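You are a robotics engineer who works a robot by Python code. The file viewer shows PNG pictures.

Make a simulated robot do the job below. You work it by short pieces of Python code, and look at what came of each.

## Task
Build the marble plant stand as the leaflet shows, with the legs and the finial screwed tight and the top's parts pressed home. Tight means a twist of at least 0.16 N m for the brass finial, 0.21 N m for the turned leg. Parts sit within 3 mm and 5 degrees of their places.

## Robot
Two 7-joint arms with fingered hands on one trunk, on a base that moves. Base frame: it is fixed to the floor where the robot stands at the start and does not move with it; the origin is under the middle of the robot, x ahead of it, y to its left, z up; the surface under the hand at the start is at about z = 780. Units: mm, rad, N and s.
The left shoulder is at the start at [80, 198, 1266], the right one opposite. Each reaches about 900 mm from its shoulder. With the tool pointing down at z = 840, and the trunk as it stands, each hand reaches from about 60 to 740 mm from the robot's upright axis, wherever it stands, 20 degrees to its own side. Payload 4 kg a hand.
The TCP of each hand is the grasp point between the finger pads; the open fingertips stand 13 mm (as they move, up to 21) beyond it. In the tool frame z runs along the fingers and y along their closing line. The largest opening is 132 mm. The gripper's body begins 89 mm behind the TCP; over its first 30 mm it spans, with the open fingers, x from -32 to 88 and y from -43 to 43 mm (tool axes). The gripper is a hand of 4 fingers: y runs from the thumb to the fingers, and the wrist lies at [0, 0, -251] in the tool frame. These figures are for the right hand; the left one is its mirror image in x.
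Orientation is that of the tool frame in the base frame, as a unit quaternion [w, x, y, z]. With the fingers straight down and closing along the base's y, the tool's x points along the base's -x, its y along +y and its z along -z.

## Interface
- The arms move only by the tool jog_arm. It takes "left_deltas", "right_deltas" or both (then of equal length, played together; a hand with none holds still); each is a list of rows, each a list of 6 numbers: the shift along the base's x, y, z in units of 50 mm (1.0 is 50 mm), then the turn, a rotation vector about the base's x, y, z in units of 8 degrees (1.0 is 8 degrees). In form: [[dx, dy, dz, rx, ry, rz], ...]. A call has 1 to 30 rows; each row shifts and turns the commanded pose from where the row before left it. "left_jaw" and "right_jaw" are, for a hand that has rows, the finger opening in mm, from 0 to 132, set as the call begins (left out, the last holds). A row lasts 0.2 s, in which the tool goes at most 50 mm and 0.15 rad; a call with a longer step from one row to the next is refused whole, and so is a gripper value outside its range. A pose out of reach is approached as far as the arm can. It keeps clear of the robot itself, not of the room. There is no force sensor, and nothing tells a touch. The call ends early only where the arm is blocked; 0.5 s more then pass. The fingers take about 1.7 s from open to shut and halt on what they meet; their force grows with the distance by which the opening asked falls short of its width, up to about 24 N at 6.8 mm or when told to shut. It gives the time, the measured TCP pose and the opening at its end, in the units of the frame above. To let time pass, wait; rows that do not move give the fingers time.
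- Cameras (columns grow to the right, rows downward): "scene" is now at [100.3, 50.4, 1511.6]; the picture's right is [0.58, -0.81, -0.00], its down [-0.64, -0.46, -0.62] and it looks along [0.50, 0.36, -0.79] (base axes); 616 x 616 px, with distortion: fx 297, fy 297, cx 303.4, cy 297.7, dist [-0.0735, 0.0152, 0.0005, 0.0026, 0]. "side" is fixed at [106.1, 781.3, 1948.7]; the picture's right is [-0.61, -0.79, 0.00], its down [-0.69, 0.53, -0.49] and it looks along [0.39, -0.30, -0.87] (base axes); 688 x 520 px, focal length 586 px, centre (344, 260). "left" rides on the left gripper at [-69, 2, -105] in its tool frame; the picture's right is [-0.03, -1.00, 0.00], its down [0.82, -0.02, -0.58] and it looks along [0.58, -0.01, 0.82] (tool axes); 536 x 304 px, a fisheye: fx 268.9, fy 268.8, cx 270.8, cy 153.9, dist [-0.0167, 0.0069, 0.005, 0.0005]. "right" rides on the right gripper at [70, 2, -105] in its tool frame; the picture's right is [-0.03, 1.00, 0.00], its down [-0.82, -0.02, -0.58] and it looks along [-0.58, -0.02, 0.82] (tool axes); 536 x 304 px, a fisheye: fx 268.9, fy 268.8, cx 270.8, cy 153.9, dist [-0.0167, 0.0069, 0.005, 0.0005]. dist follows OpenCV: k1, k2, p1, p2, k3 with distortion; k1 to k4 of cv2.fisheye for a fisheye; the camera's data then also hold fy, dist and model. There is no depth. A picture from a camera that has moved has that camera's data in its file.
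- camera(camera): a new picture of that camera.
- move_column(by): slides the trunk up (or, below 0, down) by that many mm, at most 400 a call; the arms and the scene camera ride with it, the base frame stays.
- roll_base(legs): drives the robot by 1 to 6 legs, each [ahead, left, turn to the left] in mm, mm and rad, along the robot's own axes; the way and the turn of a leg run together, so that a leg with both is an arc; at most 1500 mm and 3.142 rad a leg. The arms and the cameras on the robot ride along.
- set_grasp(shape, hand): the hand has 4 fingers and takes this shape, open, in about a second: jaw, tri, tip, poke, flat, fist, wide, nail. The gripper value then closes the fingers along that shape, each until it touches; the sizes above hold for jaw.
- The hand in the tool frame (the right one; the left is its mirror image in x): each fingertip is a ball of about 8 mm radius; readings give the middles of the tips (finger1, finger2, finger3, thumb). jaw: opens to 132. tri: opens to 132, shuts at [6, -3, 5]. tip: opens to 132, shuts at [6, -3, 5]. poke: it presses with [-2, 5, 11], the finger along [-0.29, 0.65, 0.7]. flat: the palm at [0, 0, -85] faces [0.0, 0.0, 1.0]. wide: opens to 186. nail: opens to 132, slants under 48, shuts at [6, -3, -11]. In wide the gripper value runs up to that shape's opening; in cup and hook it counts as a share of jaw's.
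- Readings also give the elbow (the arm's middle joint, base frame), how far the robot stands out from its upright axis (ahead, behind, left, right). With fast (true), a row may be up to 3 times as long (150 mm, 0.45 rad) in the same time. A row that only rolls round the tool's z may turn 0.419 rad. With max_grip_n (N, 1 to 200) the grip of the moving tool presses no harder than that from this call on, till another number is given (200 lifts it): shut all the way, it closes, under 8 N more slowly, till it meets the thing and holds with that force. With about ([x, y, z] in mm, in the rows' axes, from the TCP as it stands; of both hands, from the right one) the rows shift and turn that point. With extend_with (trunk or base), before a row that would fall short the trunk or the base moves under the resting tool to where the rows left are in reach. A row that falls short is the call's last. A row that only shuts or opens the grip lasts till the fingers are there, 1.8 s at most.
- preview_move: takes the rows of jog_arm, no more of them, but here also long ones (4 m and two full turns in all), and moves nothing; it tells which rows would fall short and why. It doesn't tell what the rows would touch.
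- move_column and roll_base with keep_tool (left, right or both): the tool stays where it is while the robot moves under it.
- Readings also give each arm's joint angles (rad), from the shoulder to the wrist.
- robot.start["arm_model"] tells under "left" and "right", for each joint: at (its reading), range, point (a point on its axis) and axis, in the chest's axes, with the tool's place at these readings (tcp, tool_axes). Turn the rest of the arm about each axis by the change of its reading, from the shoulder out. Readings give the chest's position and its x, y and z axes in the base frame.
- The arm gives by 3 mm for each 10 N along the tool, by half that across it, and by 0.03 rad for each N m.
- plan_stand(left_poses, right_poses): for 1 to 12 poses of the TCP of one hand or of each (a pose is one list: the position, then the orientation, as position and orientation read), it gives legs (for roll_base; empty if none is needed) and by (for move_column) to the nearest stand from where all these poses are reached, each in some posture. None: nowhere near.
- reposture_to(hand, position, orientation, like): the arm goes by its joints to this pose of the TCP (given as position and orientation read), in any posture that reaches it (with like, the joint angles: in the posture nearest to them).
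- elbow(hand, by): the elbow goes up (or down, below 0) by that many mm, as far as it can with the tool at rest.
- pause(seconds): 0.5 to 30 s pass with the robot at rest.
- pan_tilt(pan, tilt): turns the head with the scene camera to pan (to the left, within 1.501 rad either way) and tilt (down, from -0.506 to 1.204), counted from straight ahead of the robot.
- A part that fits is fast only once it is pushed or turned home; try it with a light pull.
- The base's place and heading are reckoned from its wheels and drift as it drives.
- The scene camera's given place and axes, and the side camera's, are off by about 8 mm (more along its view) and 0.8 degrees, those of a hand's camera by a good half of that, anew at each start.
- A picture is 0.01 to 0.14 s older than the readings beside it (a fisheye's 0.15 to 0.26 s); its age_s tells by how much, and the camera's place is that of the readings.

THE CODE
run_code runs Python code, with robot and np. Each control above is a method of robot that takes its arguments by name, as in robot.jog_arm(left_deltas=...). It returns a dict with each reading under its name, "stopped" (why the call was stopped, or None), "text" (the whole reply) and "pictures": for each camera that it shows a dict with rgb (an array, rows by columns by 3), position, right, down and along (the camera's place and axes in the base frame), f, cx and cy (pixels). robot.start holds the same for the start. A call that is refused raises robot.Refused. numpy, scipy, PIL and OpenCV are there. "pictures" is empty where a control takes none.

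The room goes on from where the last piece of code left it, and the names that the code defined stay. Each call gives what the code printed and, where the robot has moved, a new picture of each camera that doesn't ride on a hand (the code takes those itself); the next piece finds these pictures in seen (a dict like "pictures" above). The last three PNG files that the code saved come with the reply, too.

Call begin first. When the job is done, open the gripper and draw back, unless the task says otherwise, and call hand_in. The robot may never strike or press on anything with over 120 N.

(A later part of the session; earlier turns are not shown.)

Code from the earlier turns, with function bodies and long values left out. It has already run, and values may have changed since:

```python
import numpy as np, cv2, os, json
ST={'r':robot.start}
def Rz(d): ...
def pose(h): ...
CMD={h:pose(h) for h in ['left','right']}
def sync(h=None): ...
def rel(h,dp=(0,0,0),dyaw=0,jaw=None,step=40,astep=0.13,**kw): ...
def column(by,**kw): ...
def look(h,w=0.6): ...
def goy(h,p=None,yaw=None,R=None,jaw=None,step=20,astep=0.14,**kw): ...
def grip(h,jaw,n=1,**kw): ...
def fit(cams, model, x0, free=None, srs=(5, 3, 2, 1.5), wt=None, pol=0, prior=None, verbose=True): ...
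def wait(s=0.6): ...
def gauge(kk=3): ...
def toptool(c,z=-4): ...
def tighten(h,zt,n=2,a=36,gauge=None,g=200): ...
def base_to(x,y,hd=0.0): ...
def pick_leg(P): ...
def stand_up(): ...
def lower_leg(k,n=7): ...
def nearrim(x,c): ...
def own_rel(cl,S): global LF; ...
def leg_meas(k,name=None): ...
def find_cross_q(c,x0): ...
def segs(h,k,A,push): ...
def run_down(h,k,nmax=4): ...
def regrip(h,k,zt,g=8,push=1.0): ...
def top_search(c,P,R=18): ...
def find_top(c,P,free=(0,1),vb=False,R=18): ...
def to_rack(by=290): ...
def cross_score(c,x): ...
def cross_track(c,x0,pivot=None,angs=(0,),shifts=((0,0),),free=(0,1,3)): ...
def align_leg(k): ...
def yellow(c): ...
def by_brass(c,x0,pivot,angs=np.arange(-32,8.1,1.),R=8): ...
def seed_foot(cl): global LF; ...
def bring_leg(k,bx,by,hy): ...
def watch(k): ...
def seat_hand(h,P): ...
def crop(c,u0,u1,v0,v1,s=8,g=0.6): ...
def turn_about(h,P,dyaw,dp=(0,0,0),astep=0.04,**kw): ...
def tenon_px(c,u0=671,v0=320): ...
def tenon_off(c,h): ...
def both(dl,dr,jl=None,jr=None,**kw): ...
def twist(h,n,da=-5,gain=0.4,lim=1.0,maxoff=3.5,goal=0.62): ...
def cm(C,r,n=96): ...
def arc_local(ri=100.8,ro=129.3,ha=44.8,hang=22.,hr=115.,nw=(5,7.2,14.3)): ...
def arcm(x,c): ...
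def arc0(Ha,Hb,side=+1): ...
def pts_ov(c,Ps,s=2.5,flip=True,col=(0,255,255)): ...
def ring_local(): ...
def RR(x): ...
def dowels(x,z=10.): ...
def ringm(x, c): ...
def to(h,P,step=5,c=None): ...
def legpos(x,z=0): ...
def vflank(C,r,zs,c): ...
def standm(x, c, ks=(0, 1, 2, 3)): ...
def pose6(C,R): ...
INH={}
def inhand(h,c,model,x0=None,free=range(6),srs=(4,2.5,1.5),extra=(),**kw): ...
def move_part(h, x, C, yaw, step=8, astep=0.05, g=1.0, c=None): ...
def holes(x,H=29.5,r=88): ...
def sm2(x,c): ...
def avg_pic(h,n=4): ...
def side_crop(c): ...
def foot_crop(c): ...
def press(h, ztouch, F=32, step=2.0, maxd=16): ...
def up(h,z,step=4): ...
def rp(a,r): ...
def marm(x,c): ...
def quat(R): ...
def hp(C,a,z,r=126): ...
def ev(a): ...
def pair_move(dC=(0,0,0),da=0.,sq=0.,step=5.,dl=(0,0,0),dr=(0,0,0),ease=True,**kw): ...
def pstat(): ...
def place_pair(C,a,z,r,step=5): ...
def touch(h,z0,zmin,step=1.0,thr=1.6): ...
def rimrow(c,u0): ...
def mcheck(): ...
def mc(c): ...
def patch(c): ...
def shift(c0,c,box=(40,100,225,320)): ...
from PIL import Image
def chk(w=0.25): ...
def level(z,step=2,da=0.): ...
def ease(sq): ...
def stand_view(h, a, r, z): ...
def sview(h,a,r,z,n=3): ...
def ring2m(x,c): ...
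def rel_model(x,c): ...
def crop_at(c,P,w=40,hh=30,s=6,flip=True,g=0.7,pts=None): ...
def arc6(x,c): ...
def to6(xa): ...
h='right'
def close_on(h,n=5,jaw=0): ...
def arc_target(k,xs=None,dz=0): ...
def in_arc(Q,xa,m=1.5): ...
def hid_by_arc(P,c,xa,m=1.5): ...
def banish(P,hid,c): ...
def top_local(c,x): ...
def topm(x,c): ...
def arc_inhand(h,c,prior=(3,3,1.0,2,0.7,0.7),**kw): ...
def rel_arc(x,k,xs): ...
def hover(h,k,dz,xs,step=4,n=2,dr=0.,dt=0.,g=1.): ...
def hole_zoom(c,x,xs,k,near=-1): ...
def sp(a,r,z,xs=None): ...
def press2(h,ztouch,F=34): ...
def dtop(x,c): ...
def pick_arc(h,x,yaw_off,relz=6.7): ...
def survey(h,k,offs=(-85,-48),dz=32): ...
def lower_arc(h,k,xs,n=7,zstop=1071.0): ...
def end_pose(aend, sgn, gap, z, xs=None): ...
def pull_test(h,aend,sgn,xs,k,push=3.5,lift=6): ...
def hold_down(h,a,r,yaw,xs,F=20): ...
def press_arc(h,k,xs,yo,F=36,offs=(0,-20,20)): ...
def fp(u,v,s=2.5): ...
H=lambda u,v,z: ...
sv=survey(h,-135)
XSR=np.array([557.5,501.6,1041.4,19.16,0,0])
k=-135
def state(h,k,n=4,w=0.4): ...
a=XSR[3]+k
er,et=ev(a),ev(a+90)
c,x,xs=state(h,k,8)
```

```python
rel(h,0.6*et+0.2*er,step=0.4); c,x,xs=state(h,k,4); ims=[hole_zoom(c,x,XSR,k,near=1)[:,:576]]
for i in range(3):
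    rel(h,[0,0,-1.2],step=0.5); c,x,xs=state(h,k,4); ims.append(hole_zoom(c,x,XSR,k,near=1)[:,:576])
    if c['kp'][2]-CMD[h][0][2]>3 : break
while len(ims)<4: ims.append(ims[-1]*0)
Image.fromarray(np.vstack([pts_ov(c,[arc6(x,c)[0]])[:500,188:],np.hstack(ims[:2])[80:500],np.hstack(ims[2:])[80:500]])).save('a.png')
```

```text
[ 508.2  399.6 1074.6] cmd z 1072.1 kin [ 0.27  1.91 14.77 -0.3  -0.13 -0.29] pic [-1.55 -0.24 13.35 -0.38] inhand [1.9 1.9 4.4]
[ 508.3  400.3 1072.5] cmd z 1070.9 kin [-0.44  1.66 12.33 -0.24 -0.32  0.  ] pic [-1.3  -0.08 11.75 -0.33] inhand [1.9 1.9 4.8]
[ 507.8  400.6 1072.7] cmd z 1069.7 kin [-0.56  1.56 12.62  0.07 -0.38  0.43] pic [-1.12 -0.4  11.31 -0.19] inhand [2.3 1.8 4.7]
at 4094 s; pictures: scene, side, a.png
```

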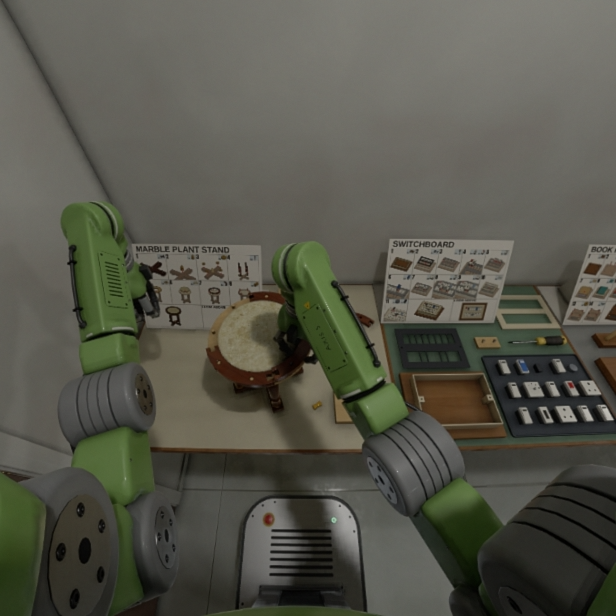

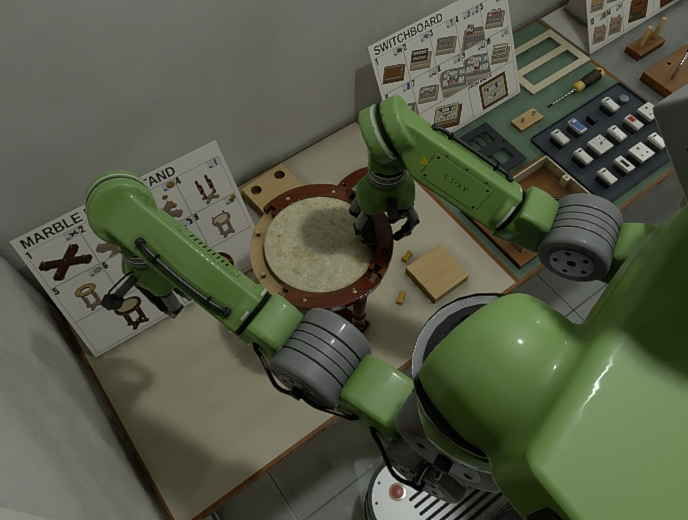

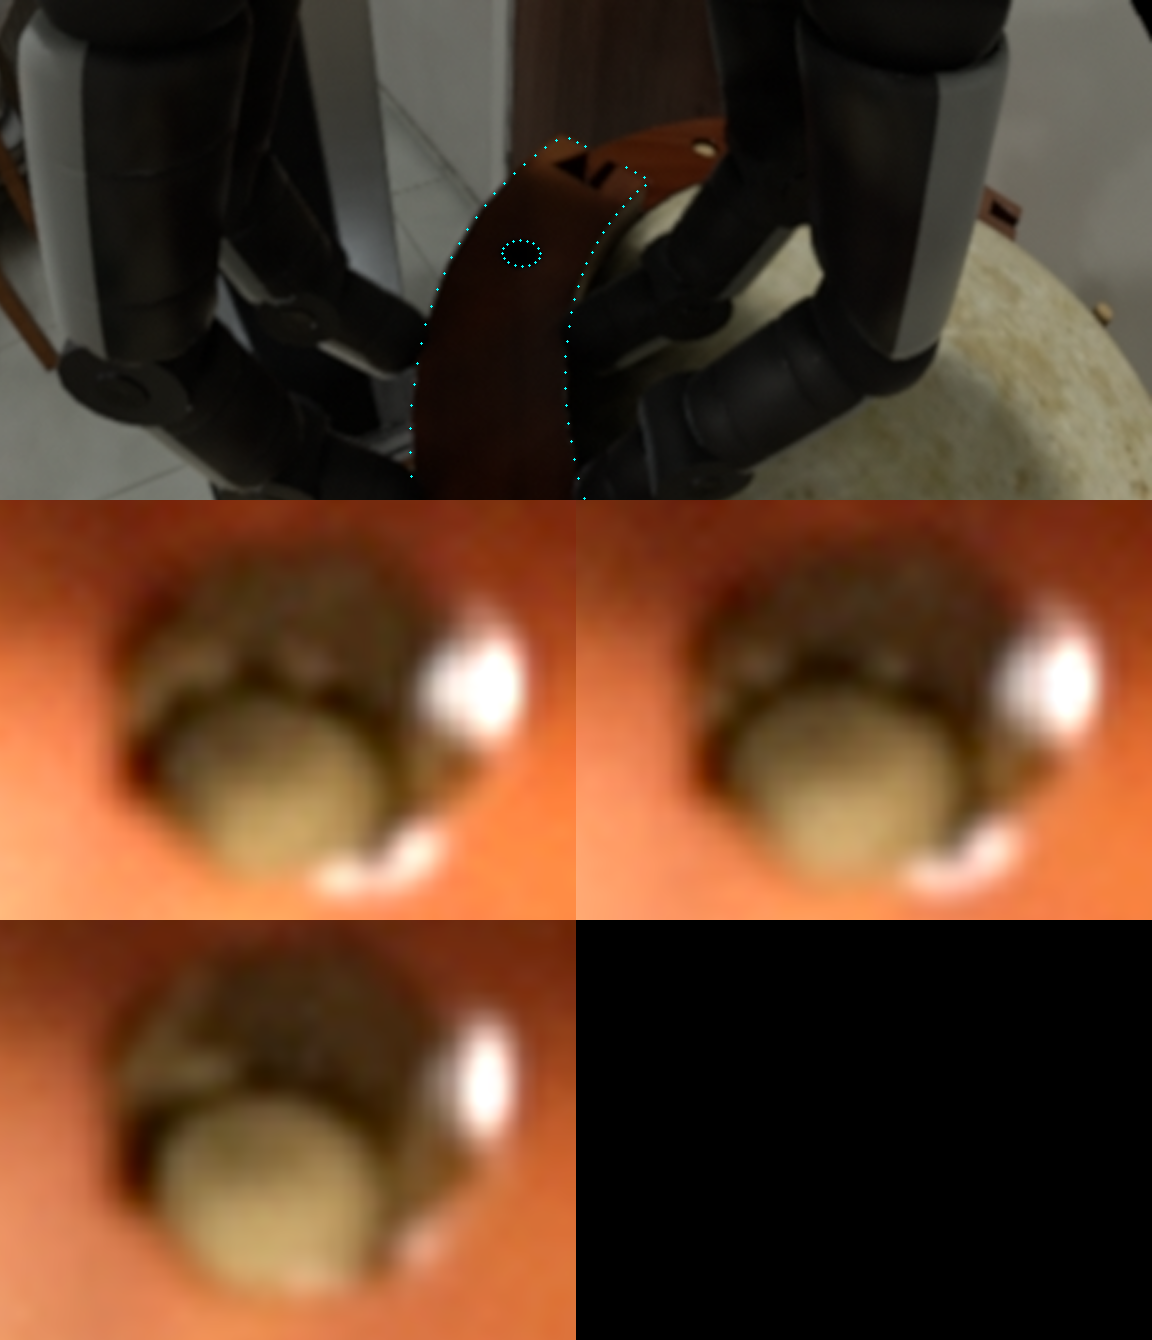

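```python
rel(h,[0,0,-1.2],step=0.5); c,x,xs=state(h,k,4); i1=hole_zoom(c,x,XSR,k,near=1)[:,:576]
rel(h,[0,0,1.0],step=0.5); wait(0.3)
grip(h,35,max_grip_n=5); wait(1.0); c=avg_pic(h,6); print(ST['r']['right_width'])
x0=np.r_[arc_target(k,XSR),0,0]
xx=fit([c],arc6,x0,srs=(3,2,1.5),prior=(2,2,3,1,0.5,0.5)); print(rel_arc(xx,k,XSR))
Image.fromarray(np.vstack([pts_ov(c,[arc6(x0,c)[0]])[:,188:],np.hstack([i1,hole_zoom(c,x0,XSR,k,near=1)[:,:576]])])).save('a.png')
```

```text
[ 507.4  399.8 1073.1] cmd z 1068.5 kin [ 0.52  1.35 12.63 -0.18 -0.31  0.5 ] pic [-0.6  -0.3  11.49 -0.35] inhand [2.1 2.  5. ]
33.1
fit [ 508.19  398.86 1057.95 -116.21   -0.18   -1.6 ] n 87 med px 0.28
[-1.04  0.4   2.55 -0.37  1.52  0.54]
at 4099 s; pictures: scene, side, a.png
```

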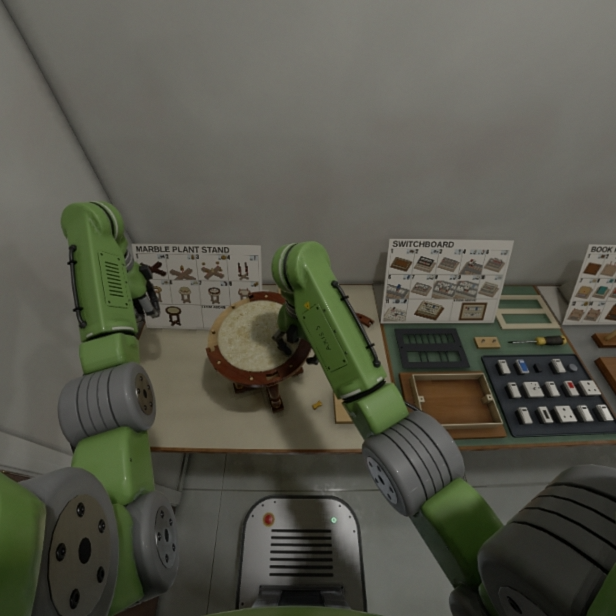

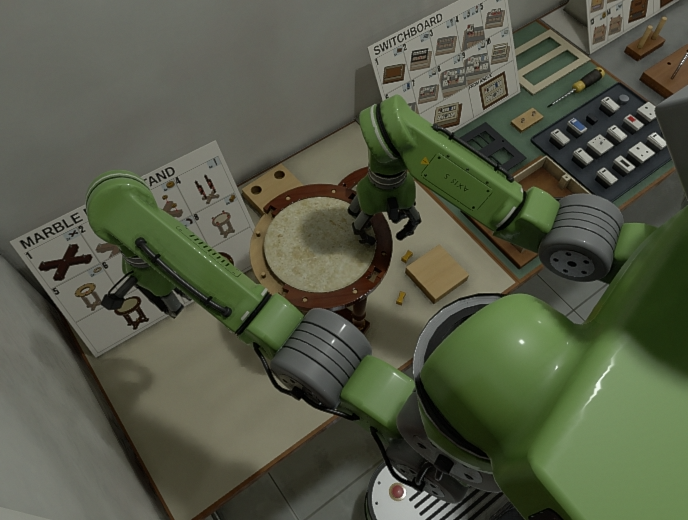

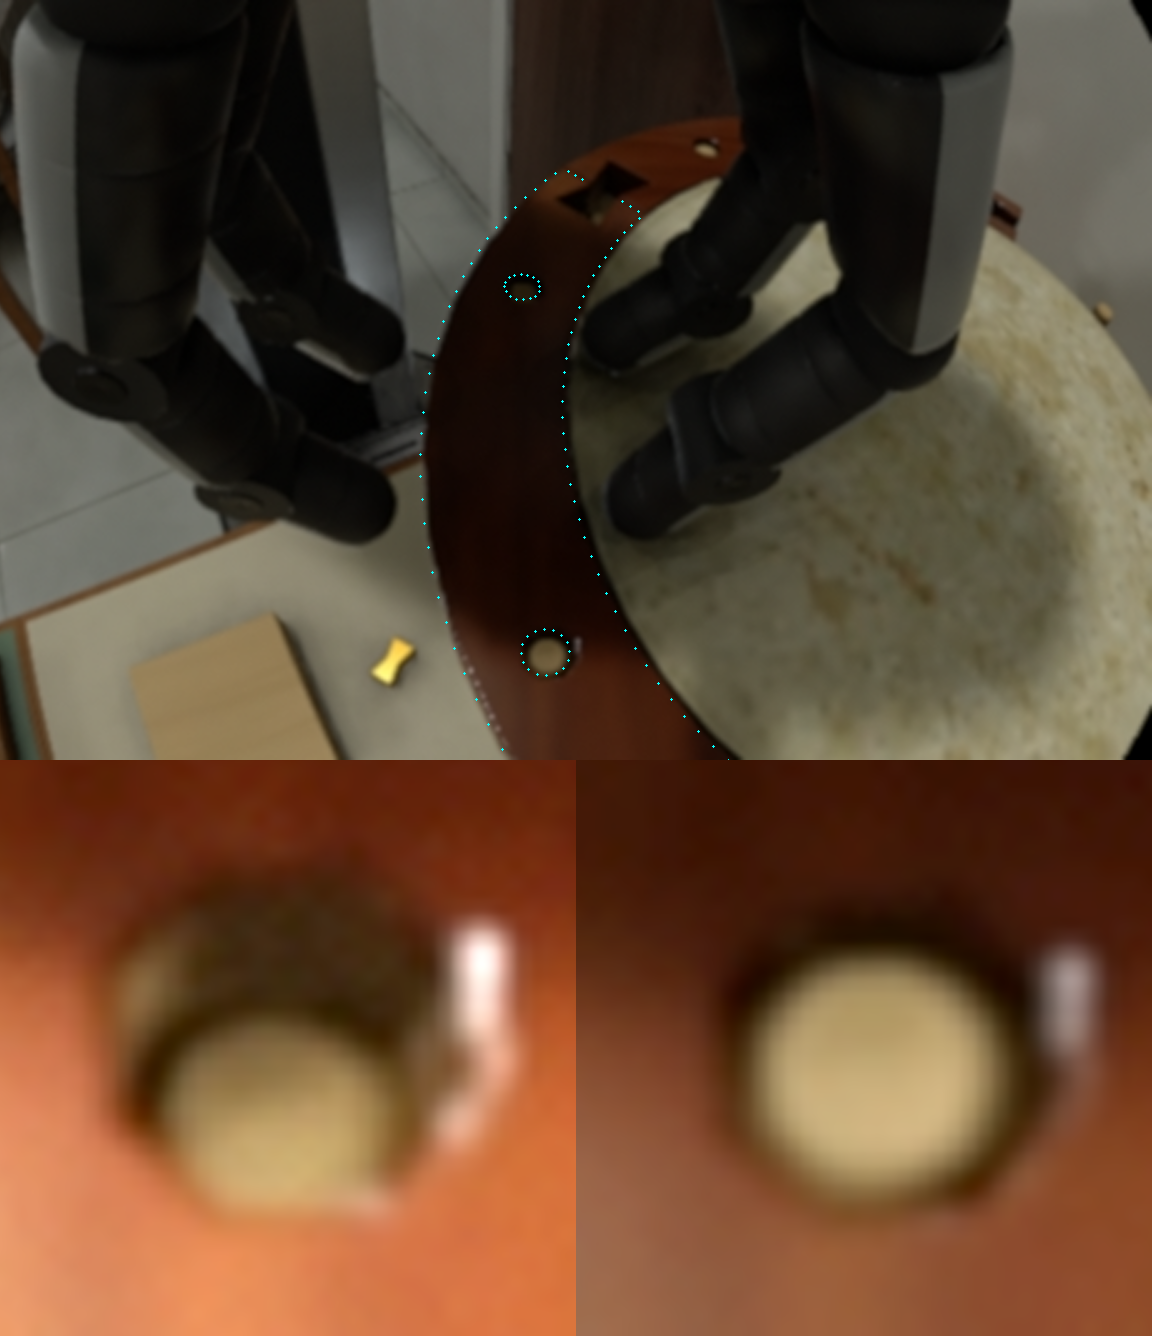

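```python
up(h,1090); grip(h,0,max_grip_n=24); sync(); PLACED=[-45,135,-135]
XSL=XSR+[0.8,0.6,0,0,0,0]
goy('left',[585,640,1100],90,step=10)
hold_down('left',45,58,80,XSL)
press_arc('right',-135,XSR,-90)
up('left',1095); sync()
```

```text
press left [(1071.9, 0), (1070.7, 6), (1070.6, 16), (1070.3, 21)]
press right [(1071.7, 2), (1070.7, 8), (1070.3, 17), (1070.1, 22), (1070.4, 29), (1071.0, 37)]
press right [(1071.4, 2), (1071.0, 10), (1071.0, 20), (1070.9, 26), (1070.3, 30), (1070.4, 36)]
press right [(1072.4, 4), (1071.4, 11), (1070.7, 18), (1070.4, 23), (1071.2, 32), (1071.5, 39)]
at 4159 s; pictures: scene, side
```

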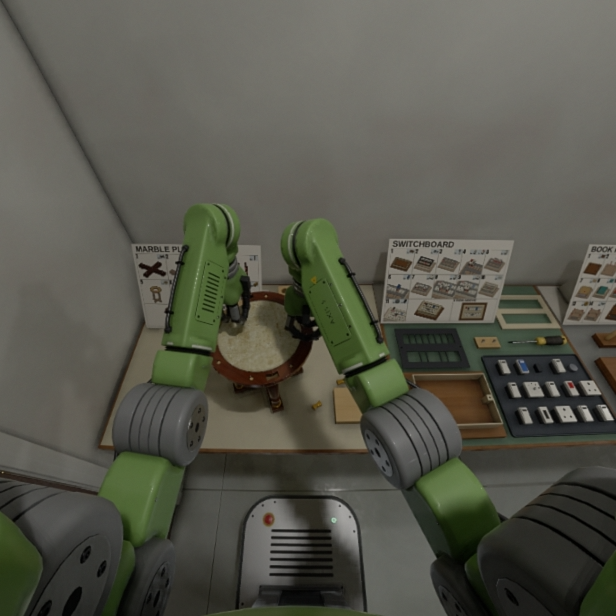

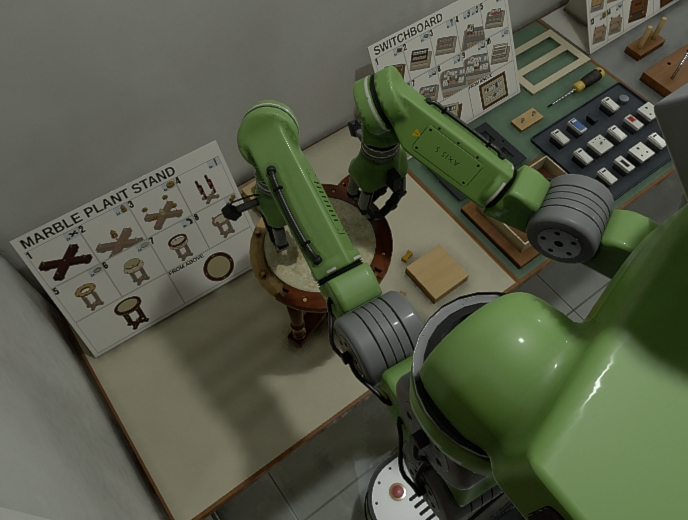

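```python
goy('left',[570,680,1105],100,step=12); goy('left',[540,790,1100],110,step=12)
goy(h,[580,300,1095],100,step=12,jaw=60,max_grip_n=10); goy(h,[640,235,1030],-90,step=10)
base_to(150,404); wait(1.5); sync()
column(-110); wait(1); sync(); print(pose('left')[0],pose('right')[0],ST['r']['chest position'],ST['r']['right_joint angles'])
goy(h,[795,235,880],-90,step=10); wait(0.6); c=avg_pic(h,2)
x=fit([c],arc6,[802,235,792,0,0,0],free=[0,1,2,3],srs=(10,6,4,2.5,1.5))
Image.fromarray(pts_ov(c,[arc6(x,c)[0]])).save('a.png')
```

```text
base [148.8, 405.5, 0.008] None
[626.4 796.2 990.7] [730.9 242.5 920. ] [150.8, 404.3, 1323.0] [-0.068, 0.365, 0.468, 1.166, 2.023, 2.669, 2.091]
fit [800.46 234.   792.56  -3.33   0.     0.  ] n 105 med px 0.18
at 4181 s; pictures: scene, side, a.png
```

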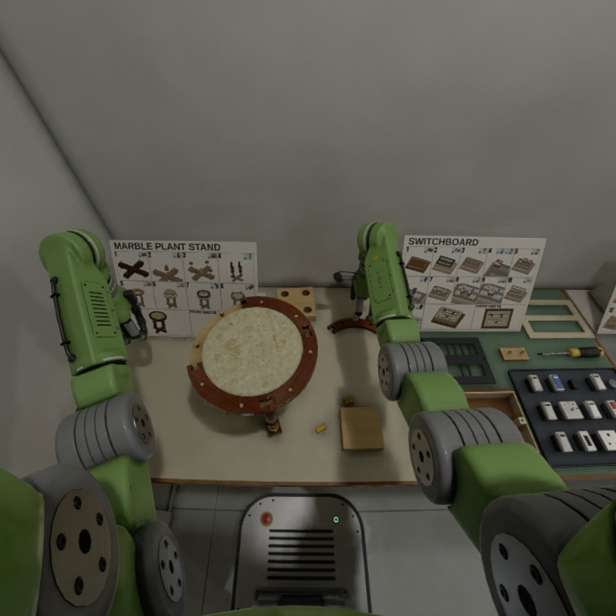

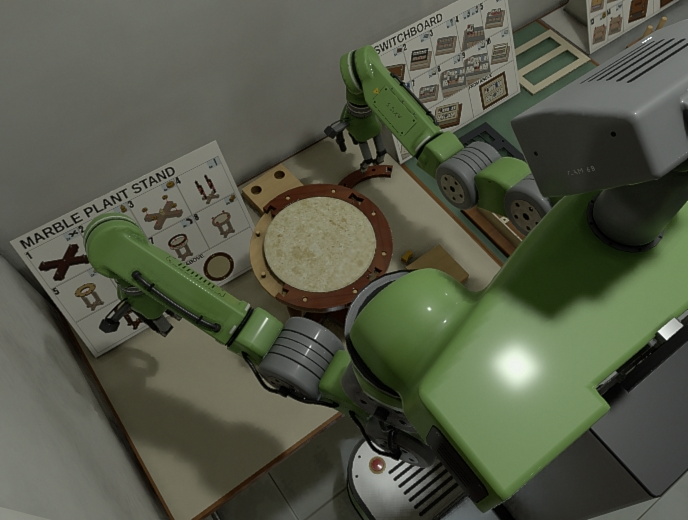

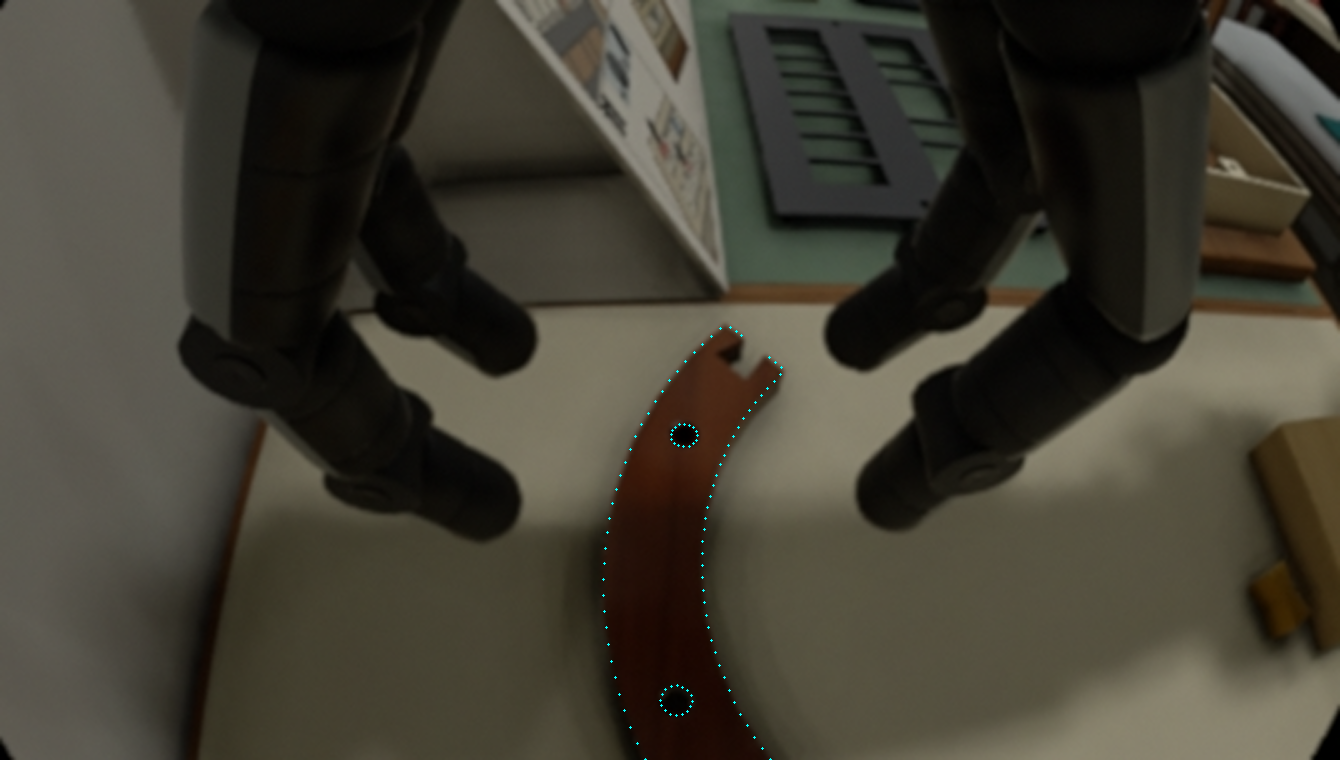

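```python
c,x=pick_arc(h,x,-90,relz=7.2)
Image.fromarray(pts_ov(c,[arc6(x,c)[0]])).save('a.png')
```

```text
fit [800.78 233.12 792.14  -3.31   0.     0.  ] n 86 med px 0.19
[799.06 233.92 799.73] rel [-0.67  1.74  7.59]
[26.0, 26.0, 26.0]
fit [801.4  233.44 793.01  -3.69  -0.09  -0.63] n 70 med px 0.19
fit [800.79 232.38 808.26  -3.8    0.06  -0.65] n 79 med px 0.20
[798.42 232.82 814.86] [-0.29  2.38  6.61] 25.3
at 4197 s; pictures: scene, side, a.png
```

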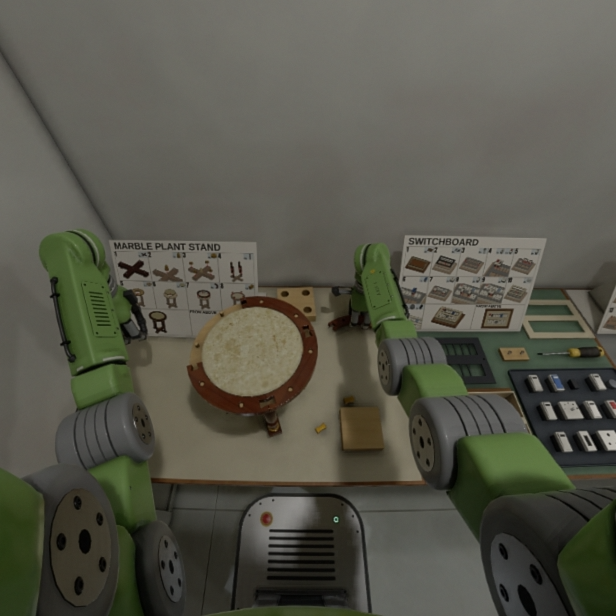

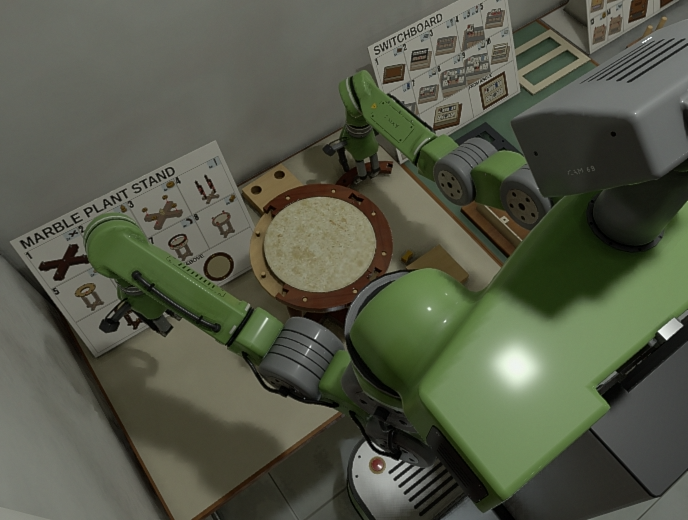

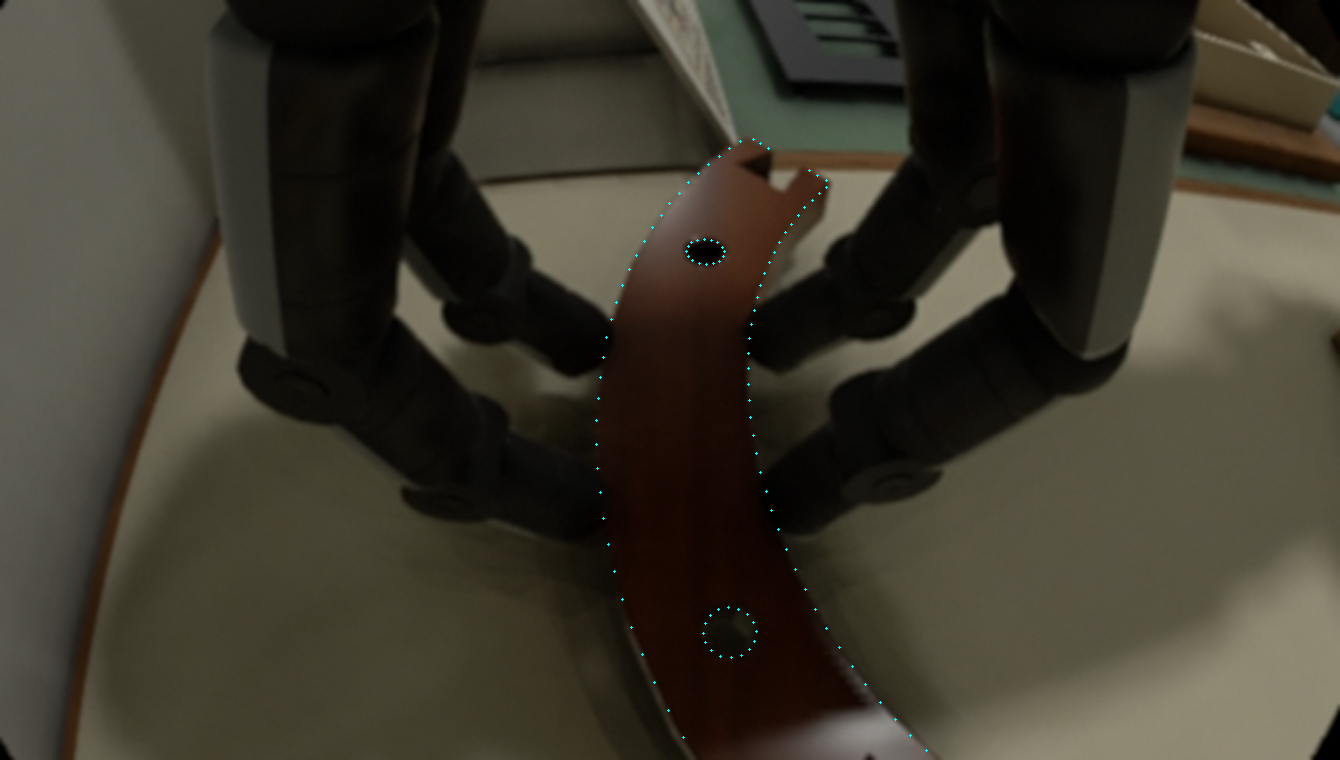

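```python
wait(5); c=avg_pic(h,2); x=arc_inhand(h,c); print(INH[h][0],ST['r']['right_width'])
assert INH[h][0][2]<7.4
rel(h,[-30,5,60],step=6); goy(h,[740,245,992],None,step=9)
column(106); wait(0.8); sync(); print(pose(h)[0],pose('left')[0],ST['r']['chest position'])
goy(h,[700,320,1100],-50,step=9,astep=0.08); goy(h,[620,470,1098],-26,step=9,astep=0.08)
c=look(h); x=arc_inhand(h,c)
c['arcs']=[x]; xs=fit([c],topm,XSR,free=[0,1,2,3],srs=(6,4,2.5,1.5)); XSR=xs.copy()
sv=survey(h,45)
Image.fromarray(np.vstack([pts_ov(c,[topm(xs,c)[0]]) for c,xs in sv])).save('a.png')
```

```text
fit [800.32 232.47 808.44  -3.66  -0.1   -2.02] n 83 med px 0.17
[-0.23  1.91  6.42] 25.3
[ 735.4  245.8 1086. ] [ 625.4  796.1 1083.1] [152.1, 403.5, 1427.7]
fit [ 622.08  472.33 1093.99   63.03    1.      0.02] n 60 med px 0.17
fit [ 558.3   502.93 1041.72   19.54    0.      0.  ] n 129 med px 0.32
arc vs place [r,t,z,yaw,tilt r,tilt t] [-83.86  -2.55  28.32  -0.21  -0.42   0.94] inhand [-0.8  2.   7.5]
fit [ 557.96  502.35 1040.8    19.51    0.      0.  ] n 170 med px 0.25
arc vs place [r,t,z,yaw,tilt r,tilt t] [-49.14   0.11  32.55   0.25   0.16   0.19] inhand [-1.2  2.1  7.8]
fit [ 558.52  502.49 1041.22   19.3     0.      0.  ] n 163 med px 0.25
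at 4224 s; pictures: scene, side, a.png
```

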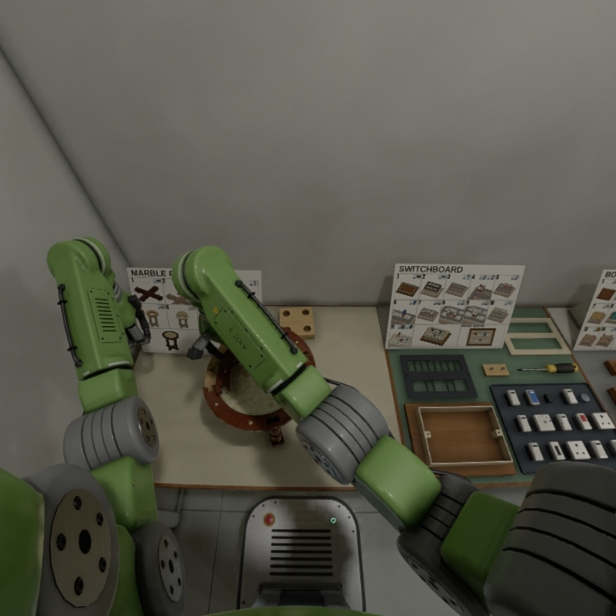

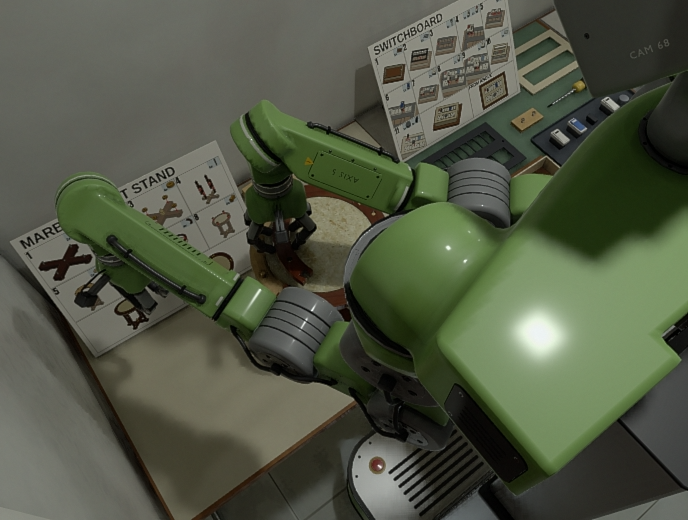

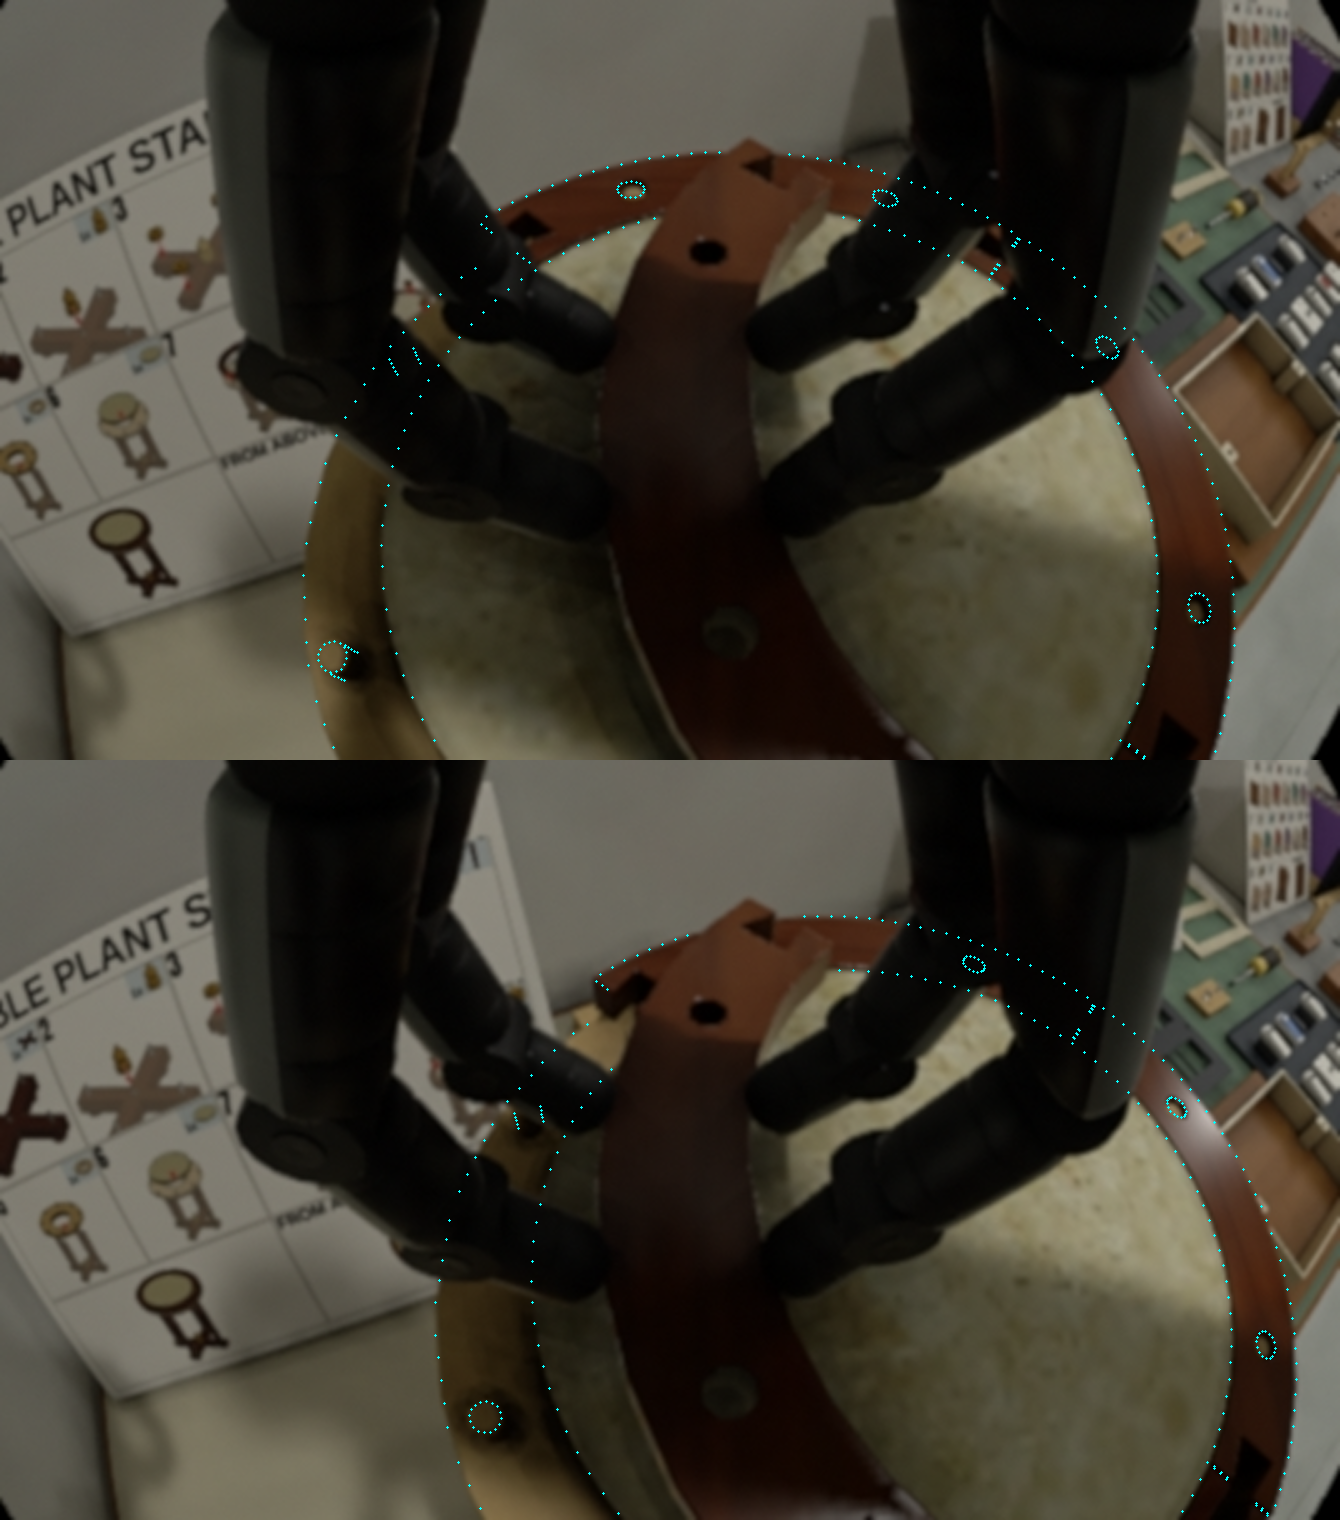

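```python
XSR=np.array([558.3,502.5,1041.3,19.4,0,0]); k=45
INH[h]=(np.array([-0.3,2.1,6.5]),INH[h][1])
_ai=arc_inhand
def arc_inhand(h,c,prior=(3,3,0.15,2,0.7,0.7),**kw): return inhand(h,c,arc6,prior=prior,**kw)
c,x=hover(h,k,24,XSR,step=7,n=1); c,x=hover(h,k,17,XSR,step=2.5,n=2,dt=0.3,dr=0.5)
c,x,xs=state(h,k,8)
Image.fromarray(np.vstack([pts_ov(c,[arc6(x,c)[0]])[:,188:],hole_zoom(c,x,XSR,k,near=1)])).save('a.png')
```

```text
arc vs place [r,t,z,yaw,tilt r,tilt t] [ 1.33  1.53 23.34  0.08  0.22  0.63] inhand [-0.9  2.5  7.7]
arc vs place [r,t,z,yaw,tilt r,tilt t] [ 1.26  0.03 17.1  -0.07 -0.73 -0.49] inhand [0.3 2.2 6.6]
[ 607.7  605.  1079. ] cmd z 1079.5 kin [ 1.17 -0.1  17.2   0.06 -0.2  -0.32] pic [ 1.04 -1.16 17.66 -0.19] inhand [0.2 2.3 6.6]
at 4231 s; pictures: scene, side, a.png
```

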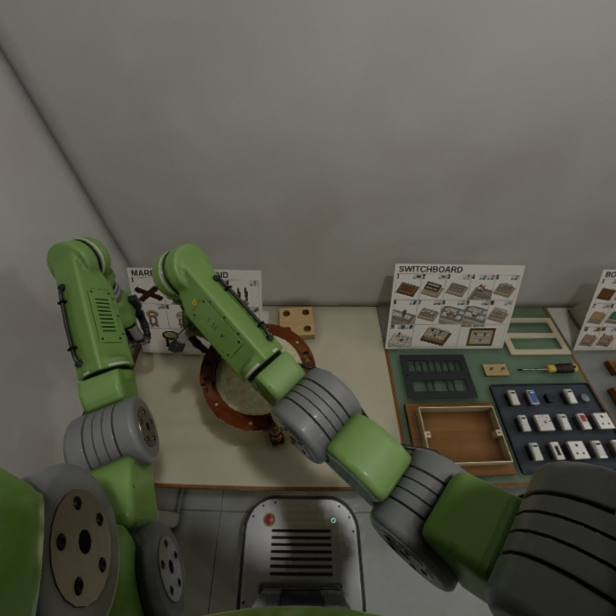

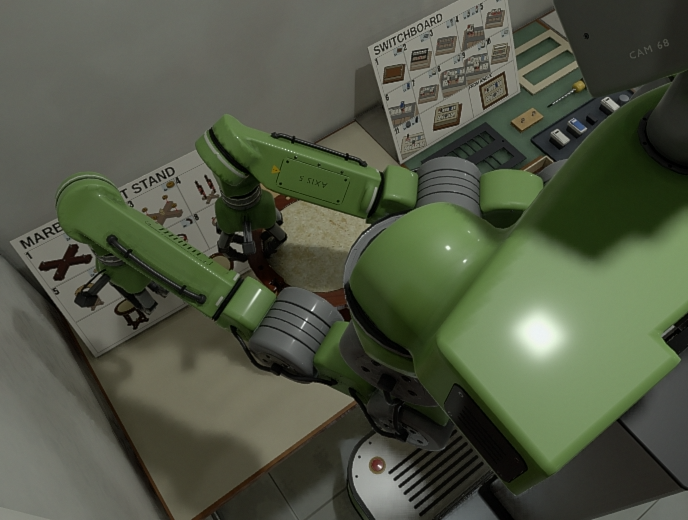

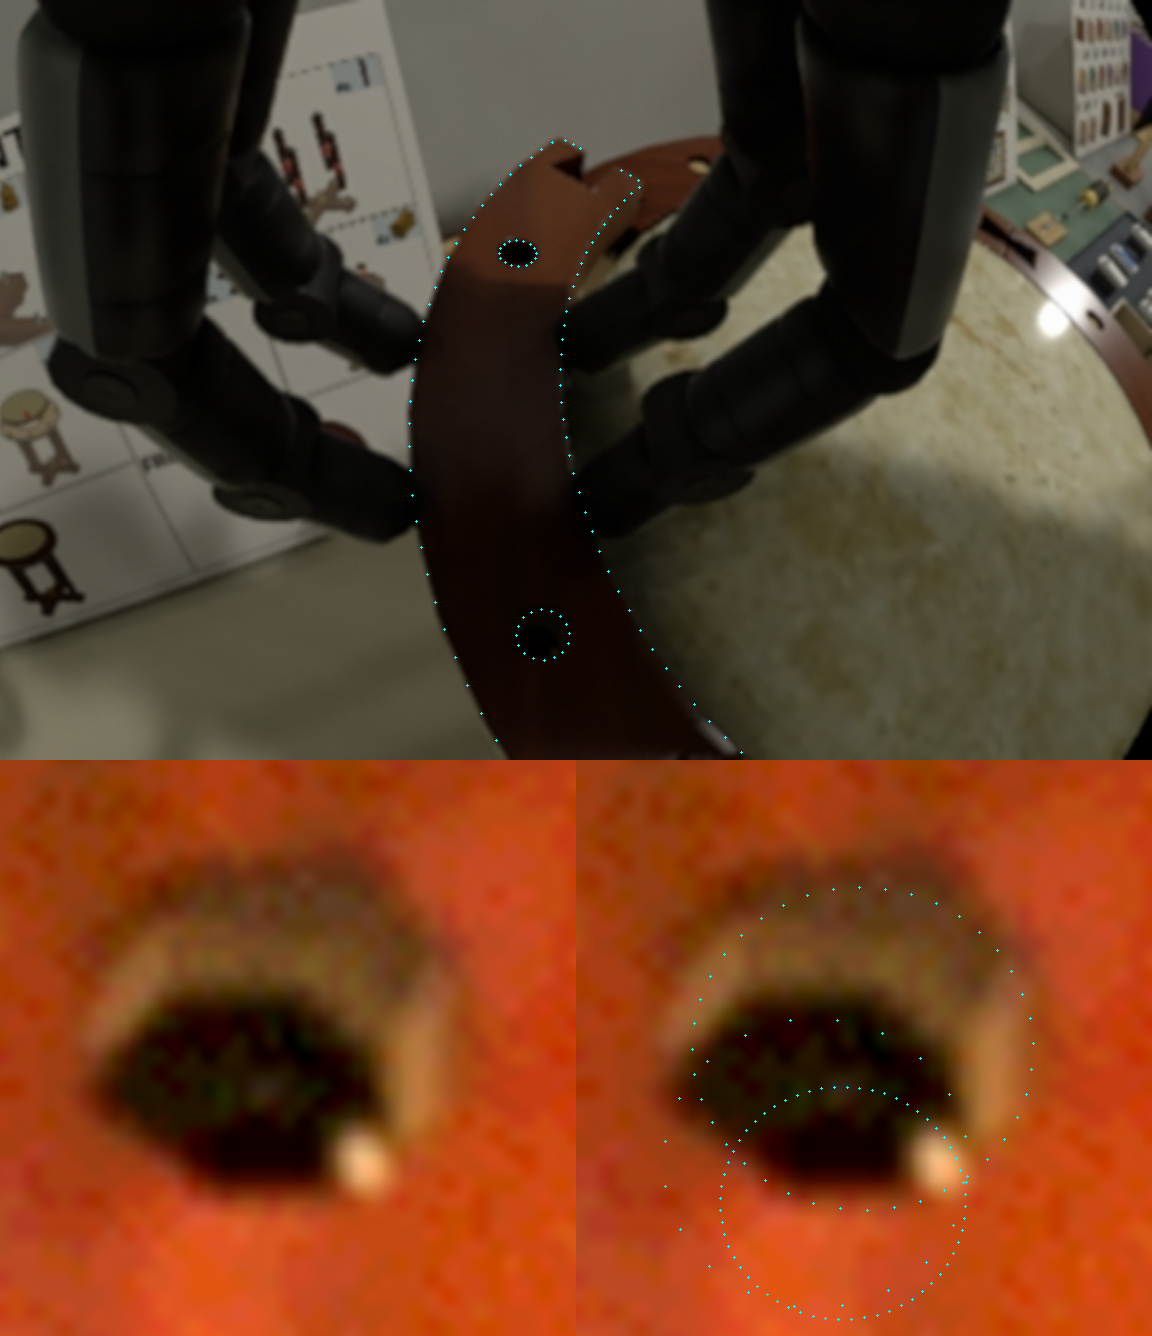

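```python
grip('left',132,max_grip_n=10); goy('left',[660,760,1075],70,step=8); wait(1.0)
cl=avg_pic('left',4); c,x,xs=state(h,k,3); cl['arcs']=[x]; xl=fit([cl],topm,XSR,free=[0,1,2,3])
def xfer(x,xa,xb):
    y=np.array(x,float).copy(); y[:3]=xb[:3]+Rz(xb[3]-xa[3])@(x[:3]-xa[:3]); y[3]+=xb[3]-xa[3]; return y
xa=xfer(x,XSR,xl)
Image.fromarray(np.vstack([pts_ov(cl,[topm(xl,cl)[0]]),crop_at(cl,xa[:3],134,50,5,pts=np.vstack([arc6(xa,cl)[0],arc6(xa-[0,0,14,0,0,0],cl)[0]]),g=0.5)])).save('a.png')
```

```text
[ 607.8  605.1 1079. ] cmd z 1079.5 kin [ 1.32 -0.06 17.16  0.03 -0.07 -0.48] pic [ 1.04 -1.3  17.56 -0.28] inhand [0.2 2.4 6.6]
fit [ 557.97  502.96 1041.56   19.36    0.      0.  ] n 28 med px 0.12
at 4236 s; pictures: scene, side, a.png
```

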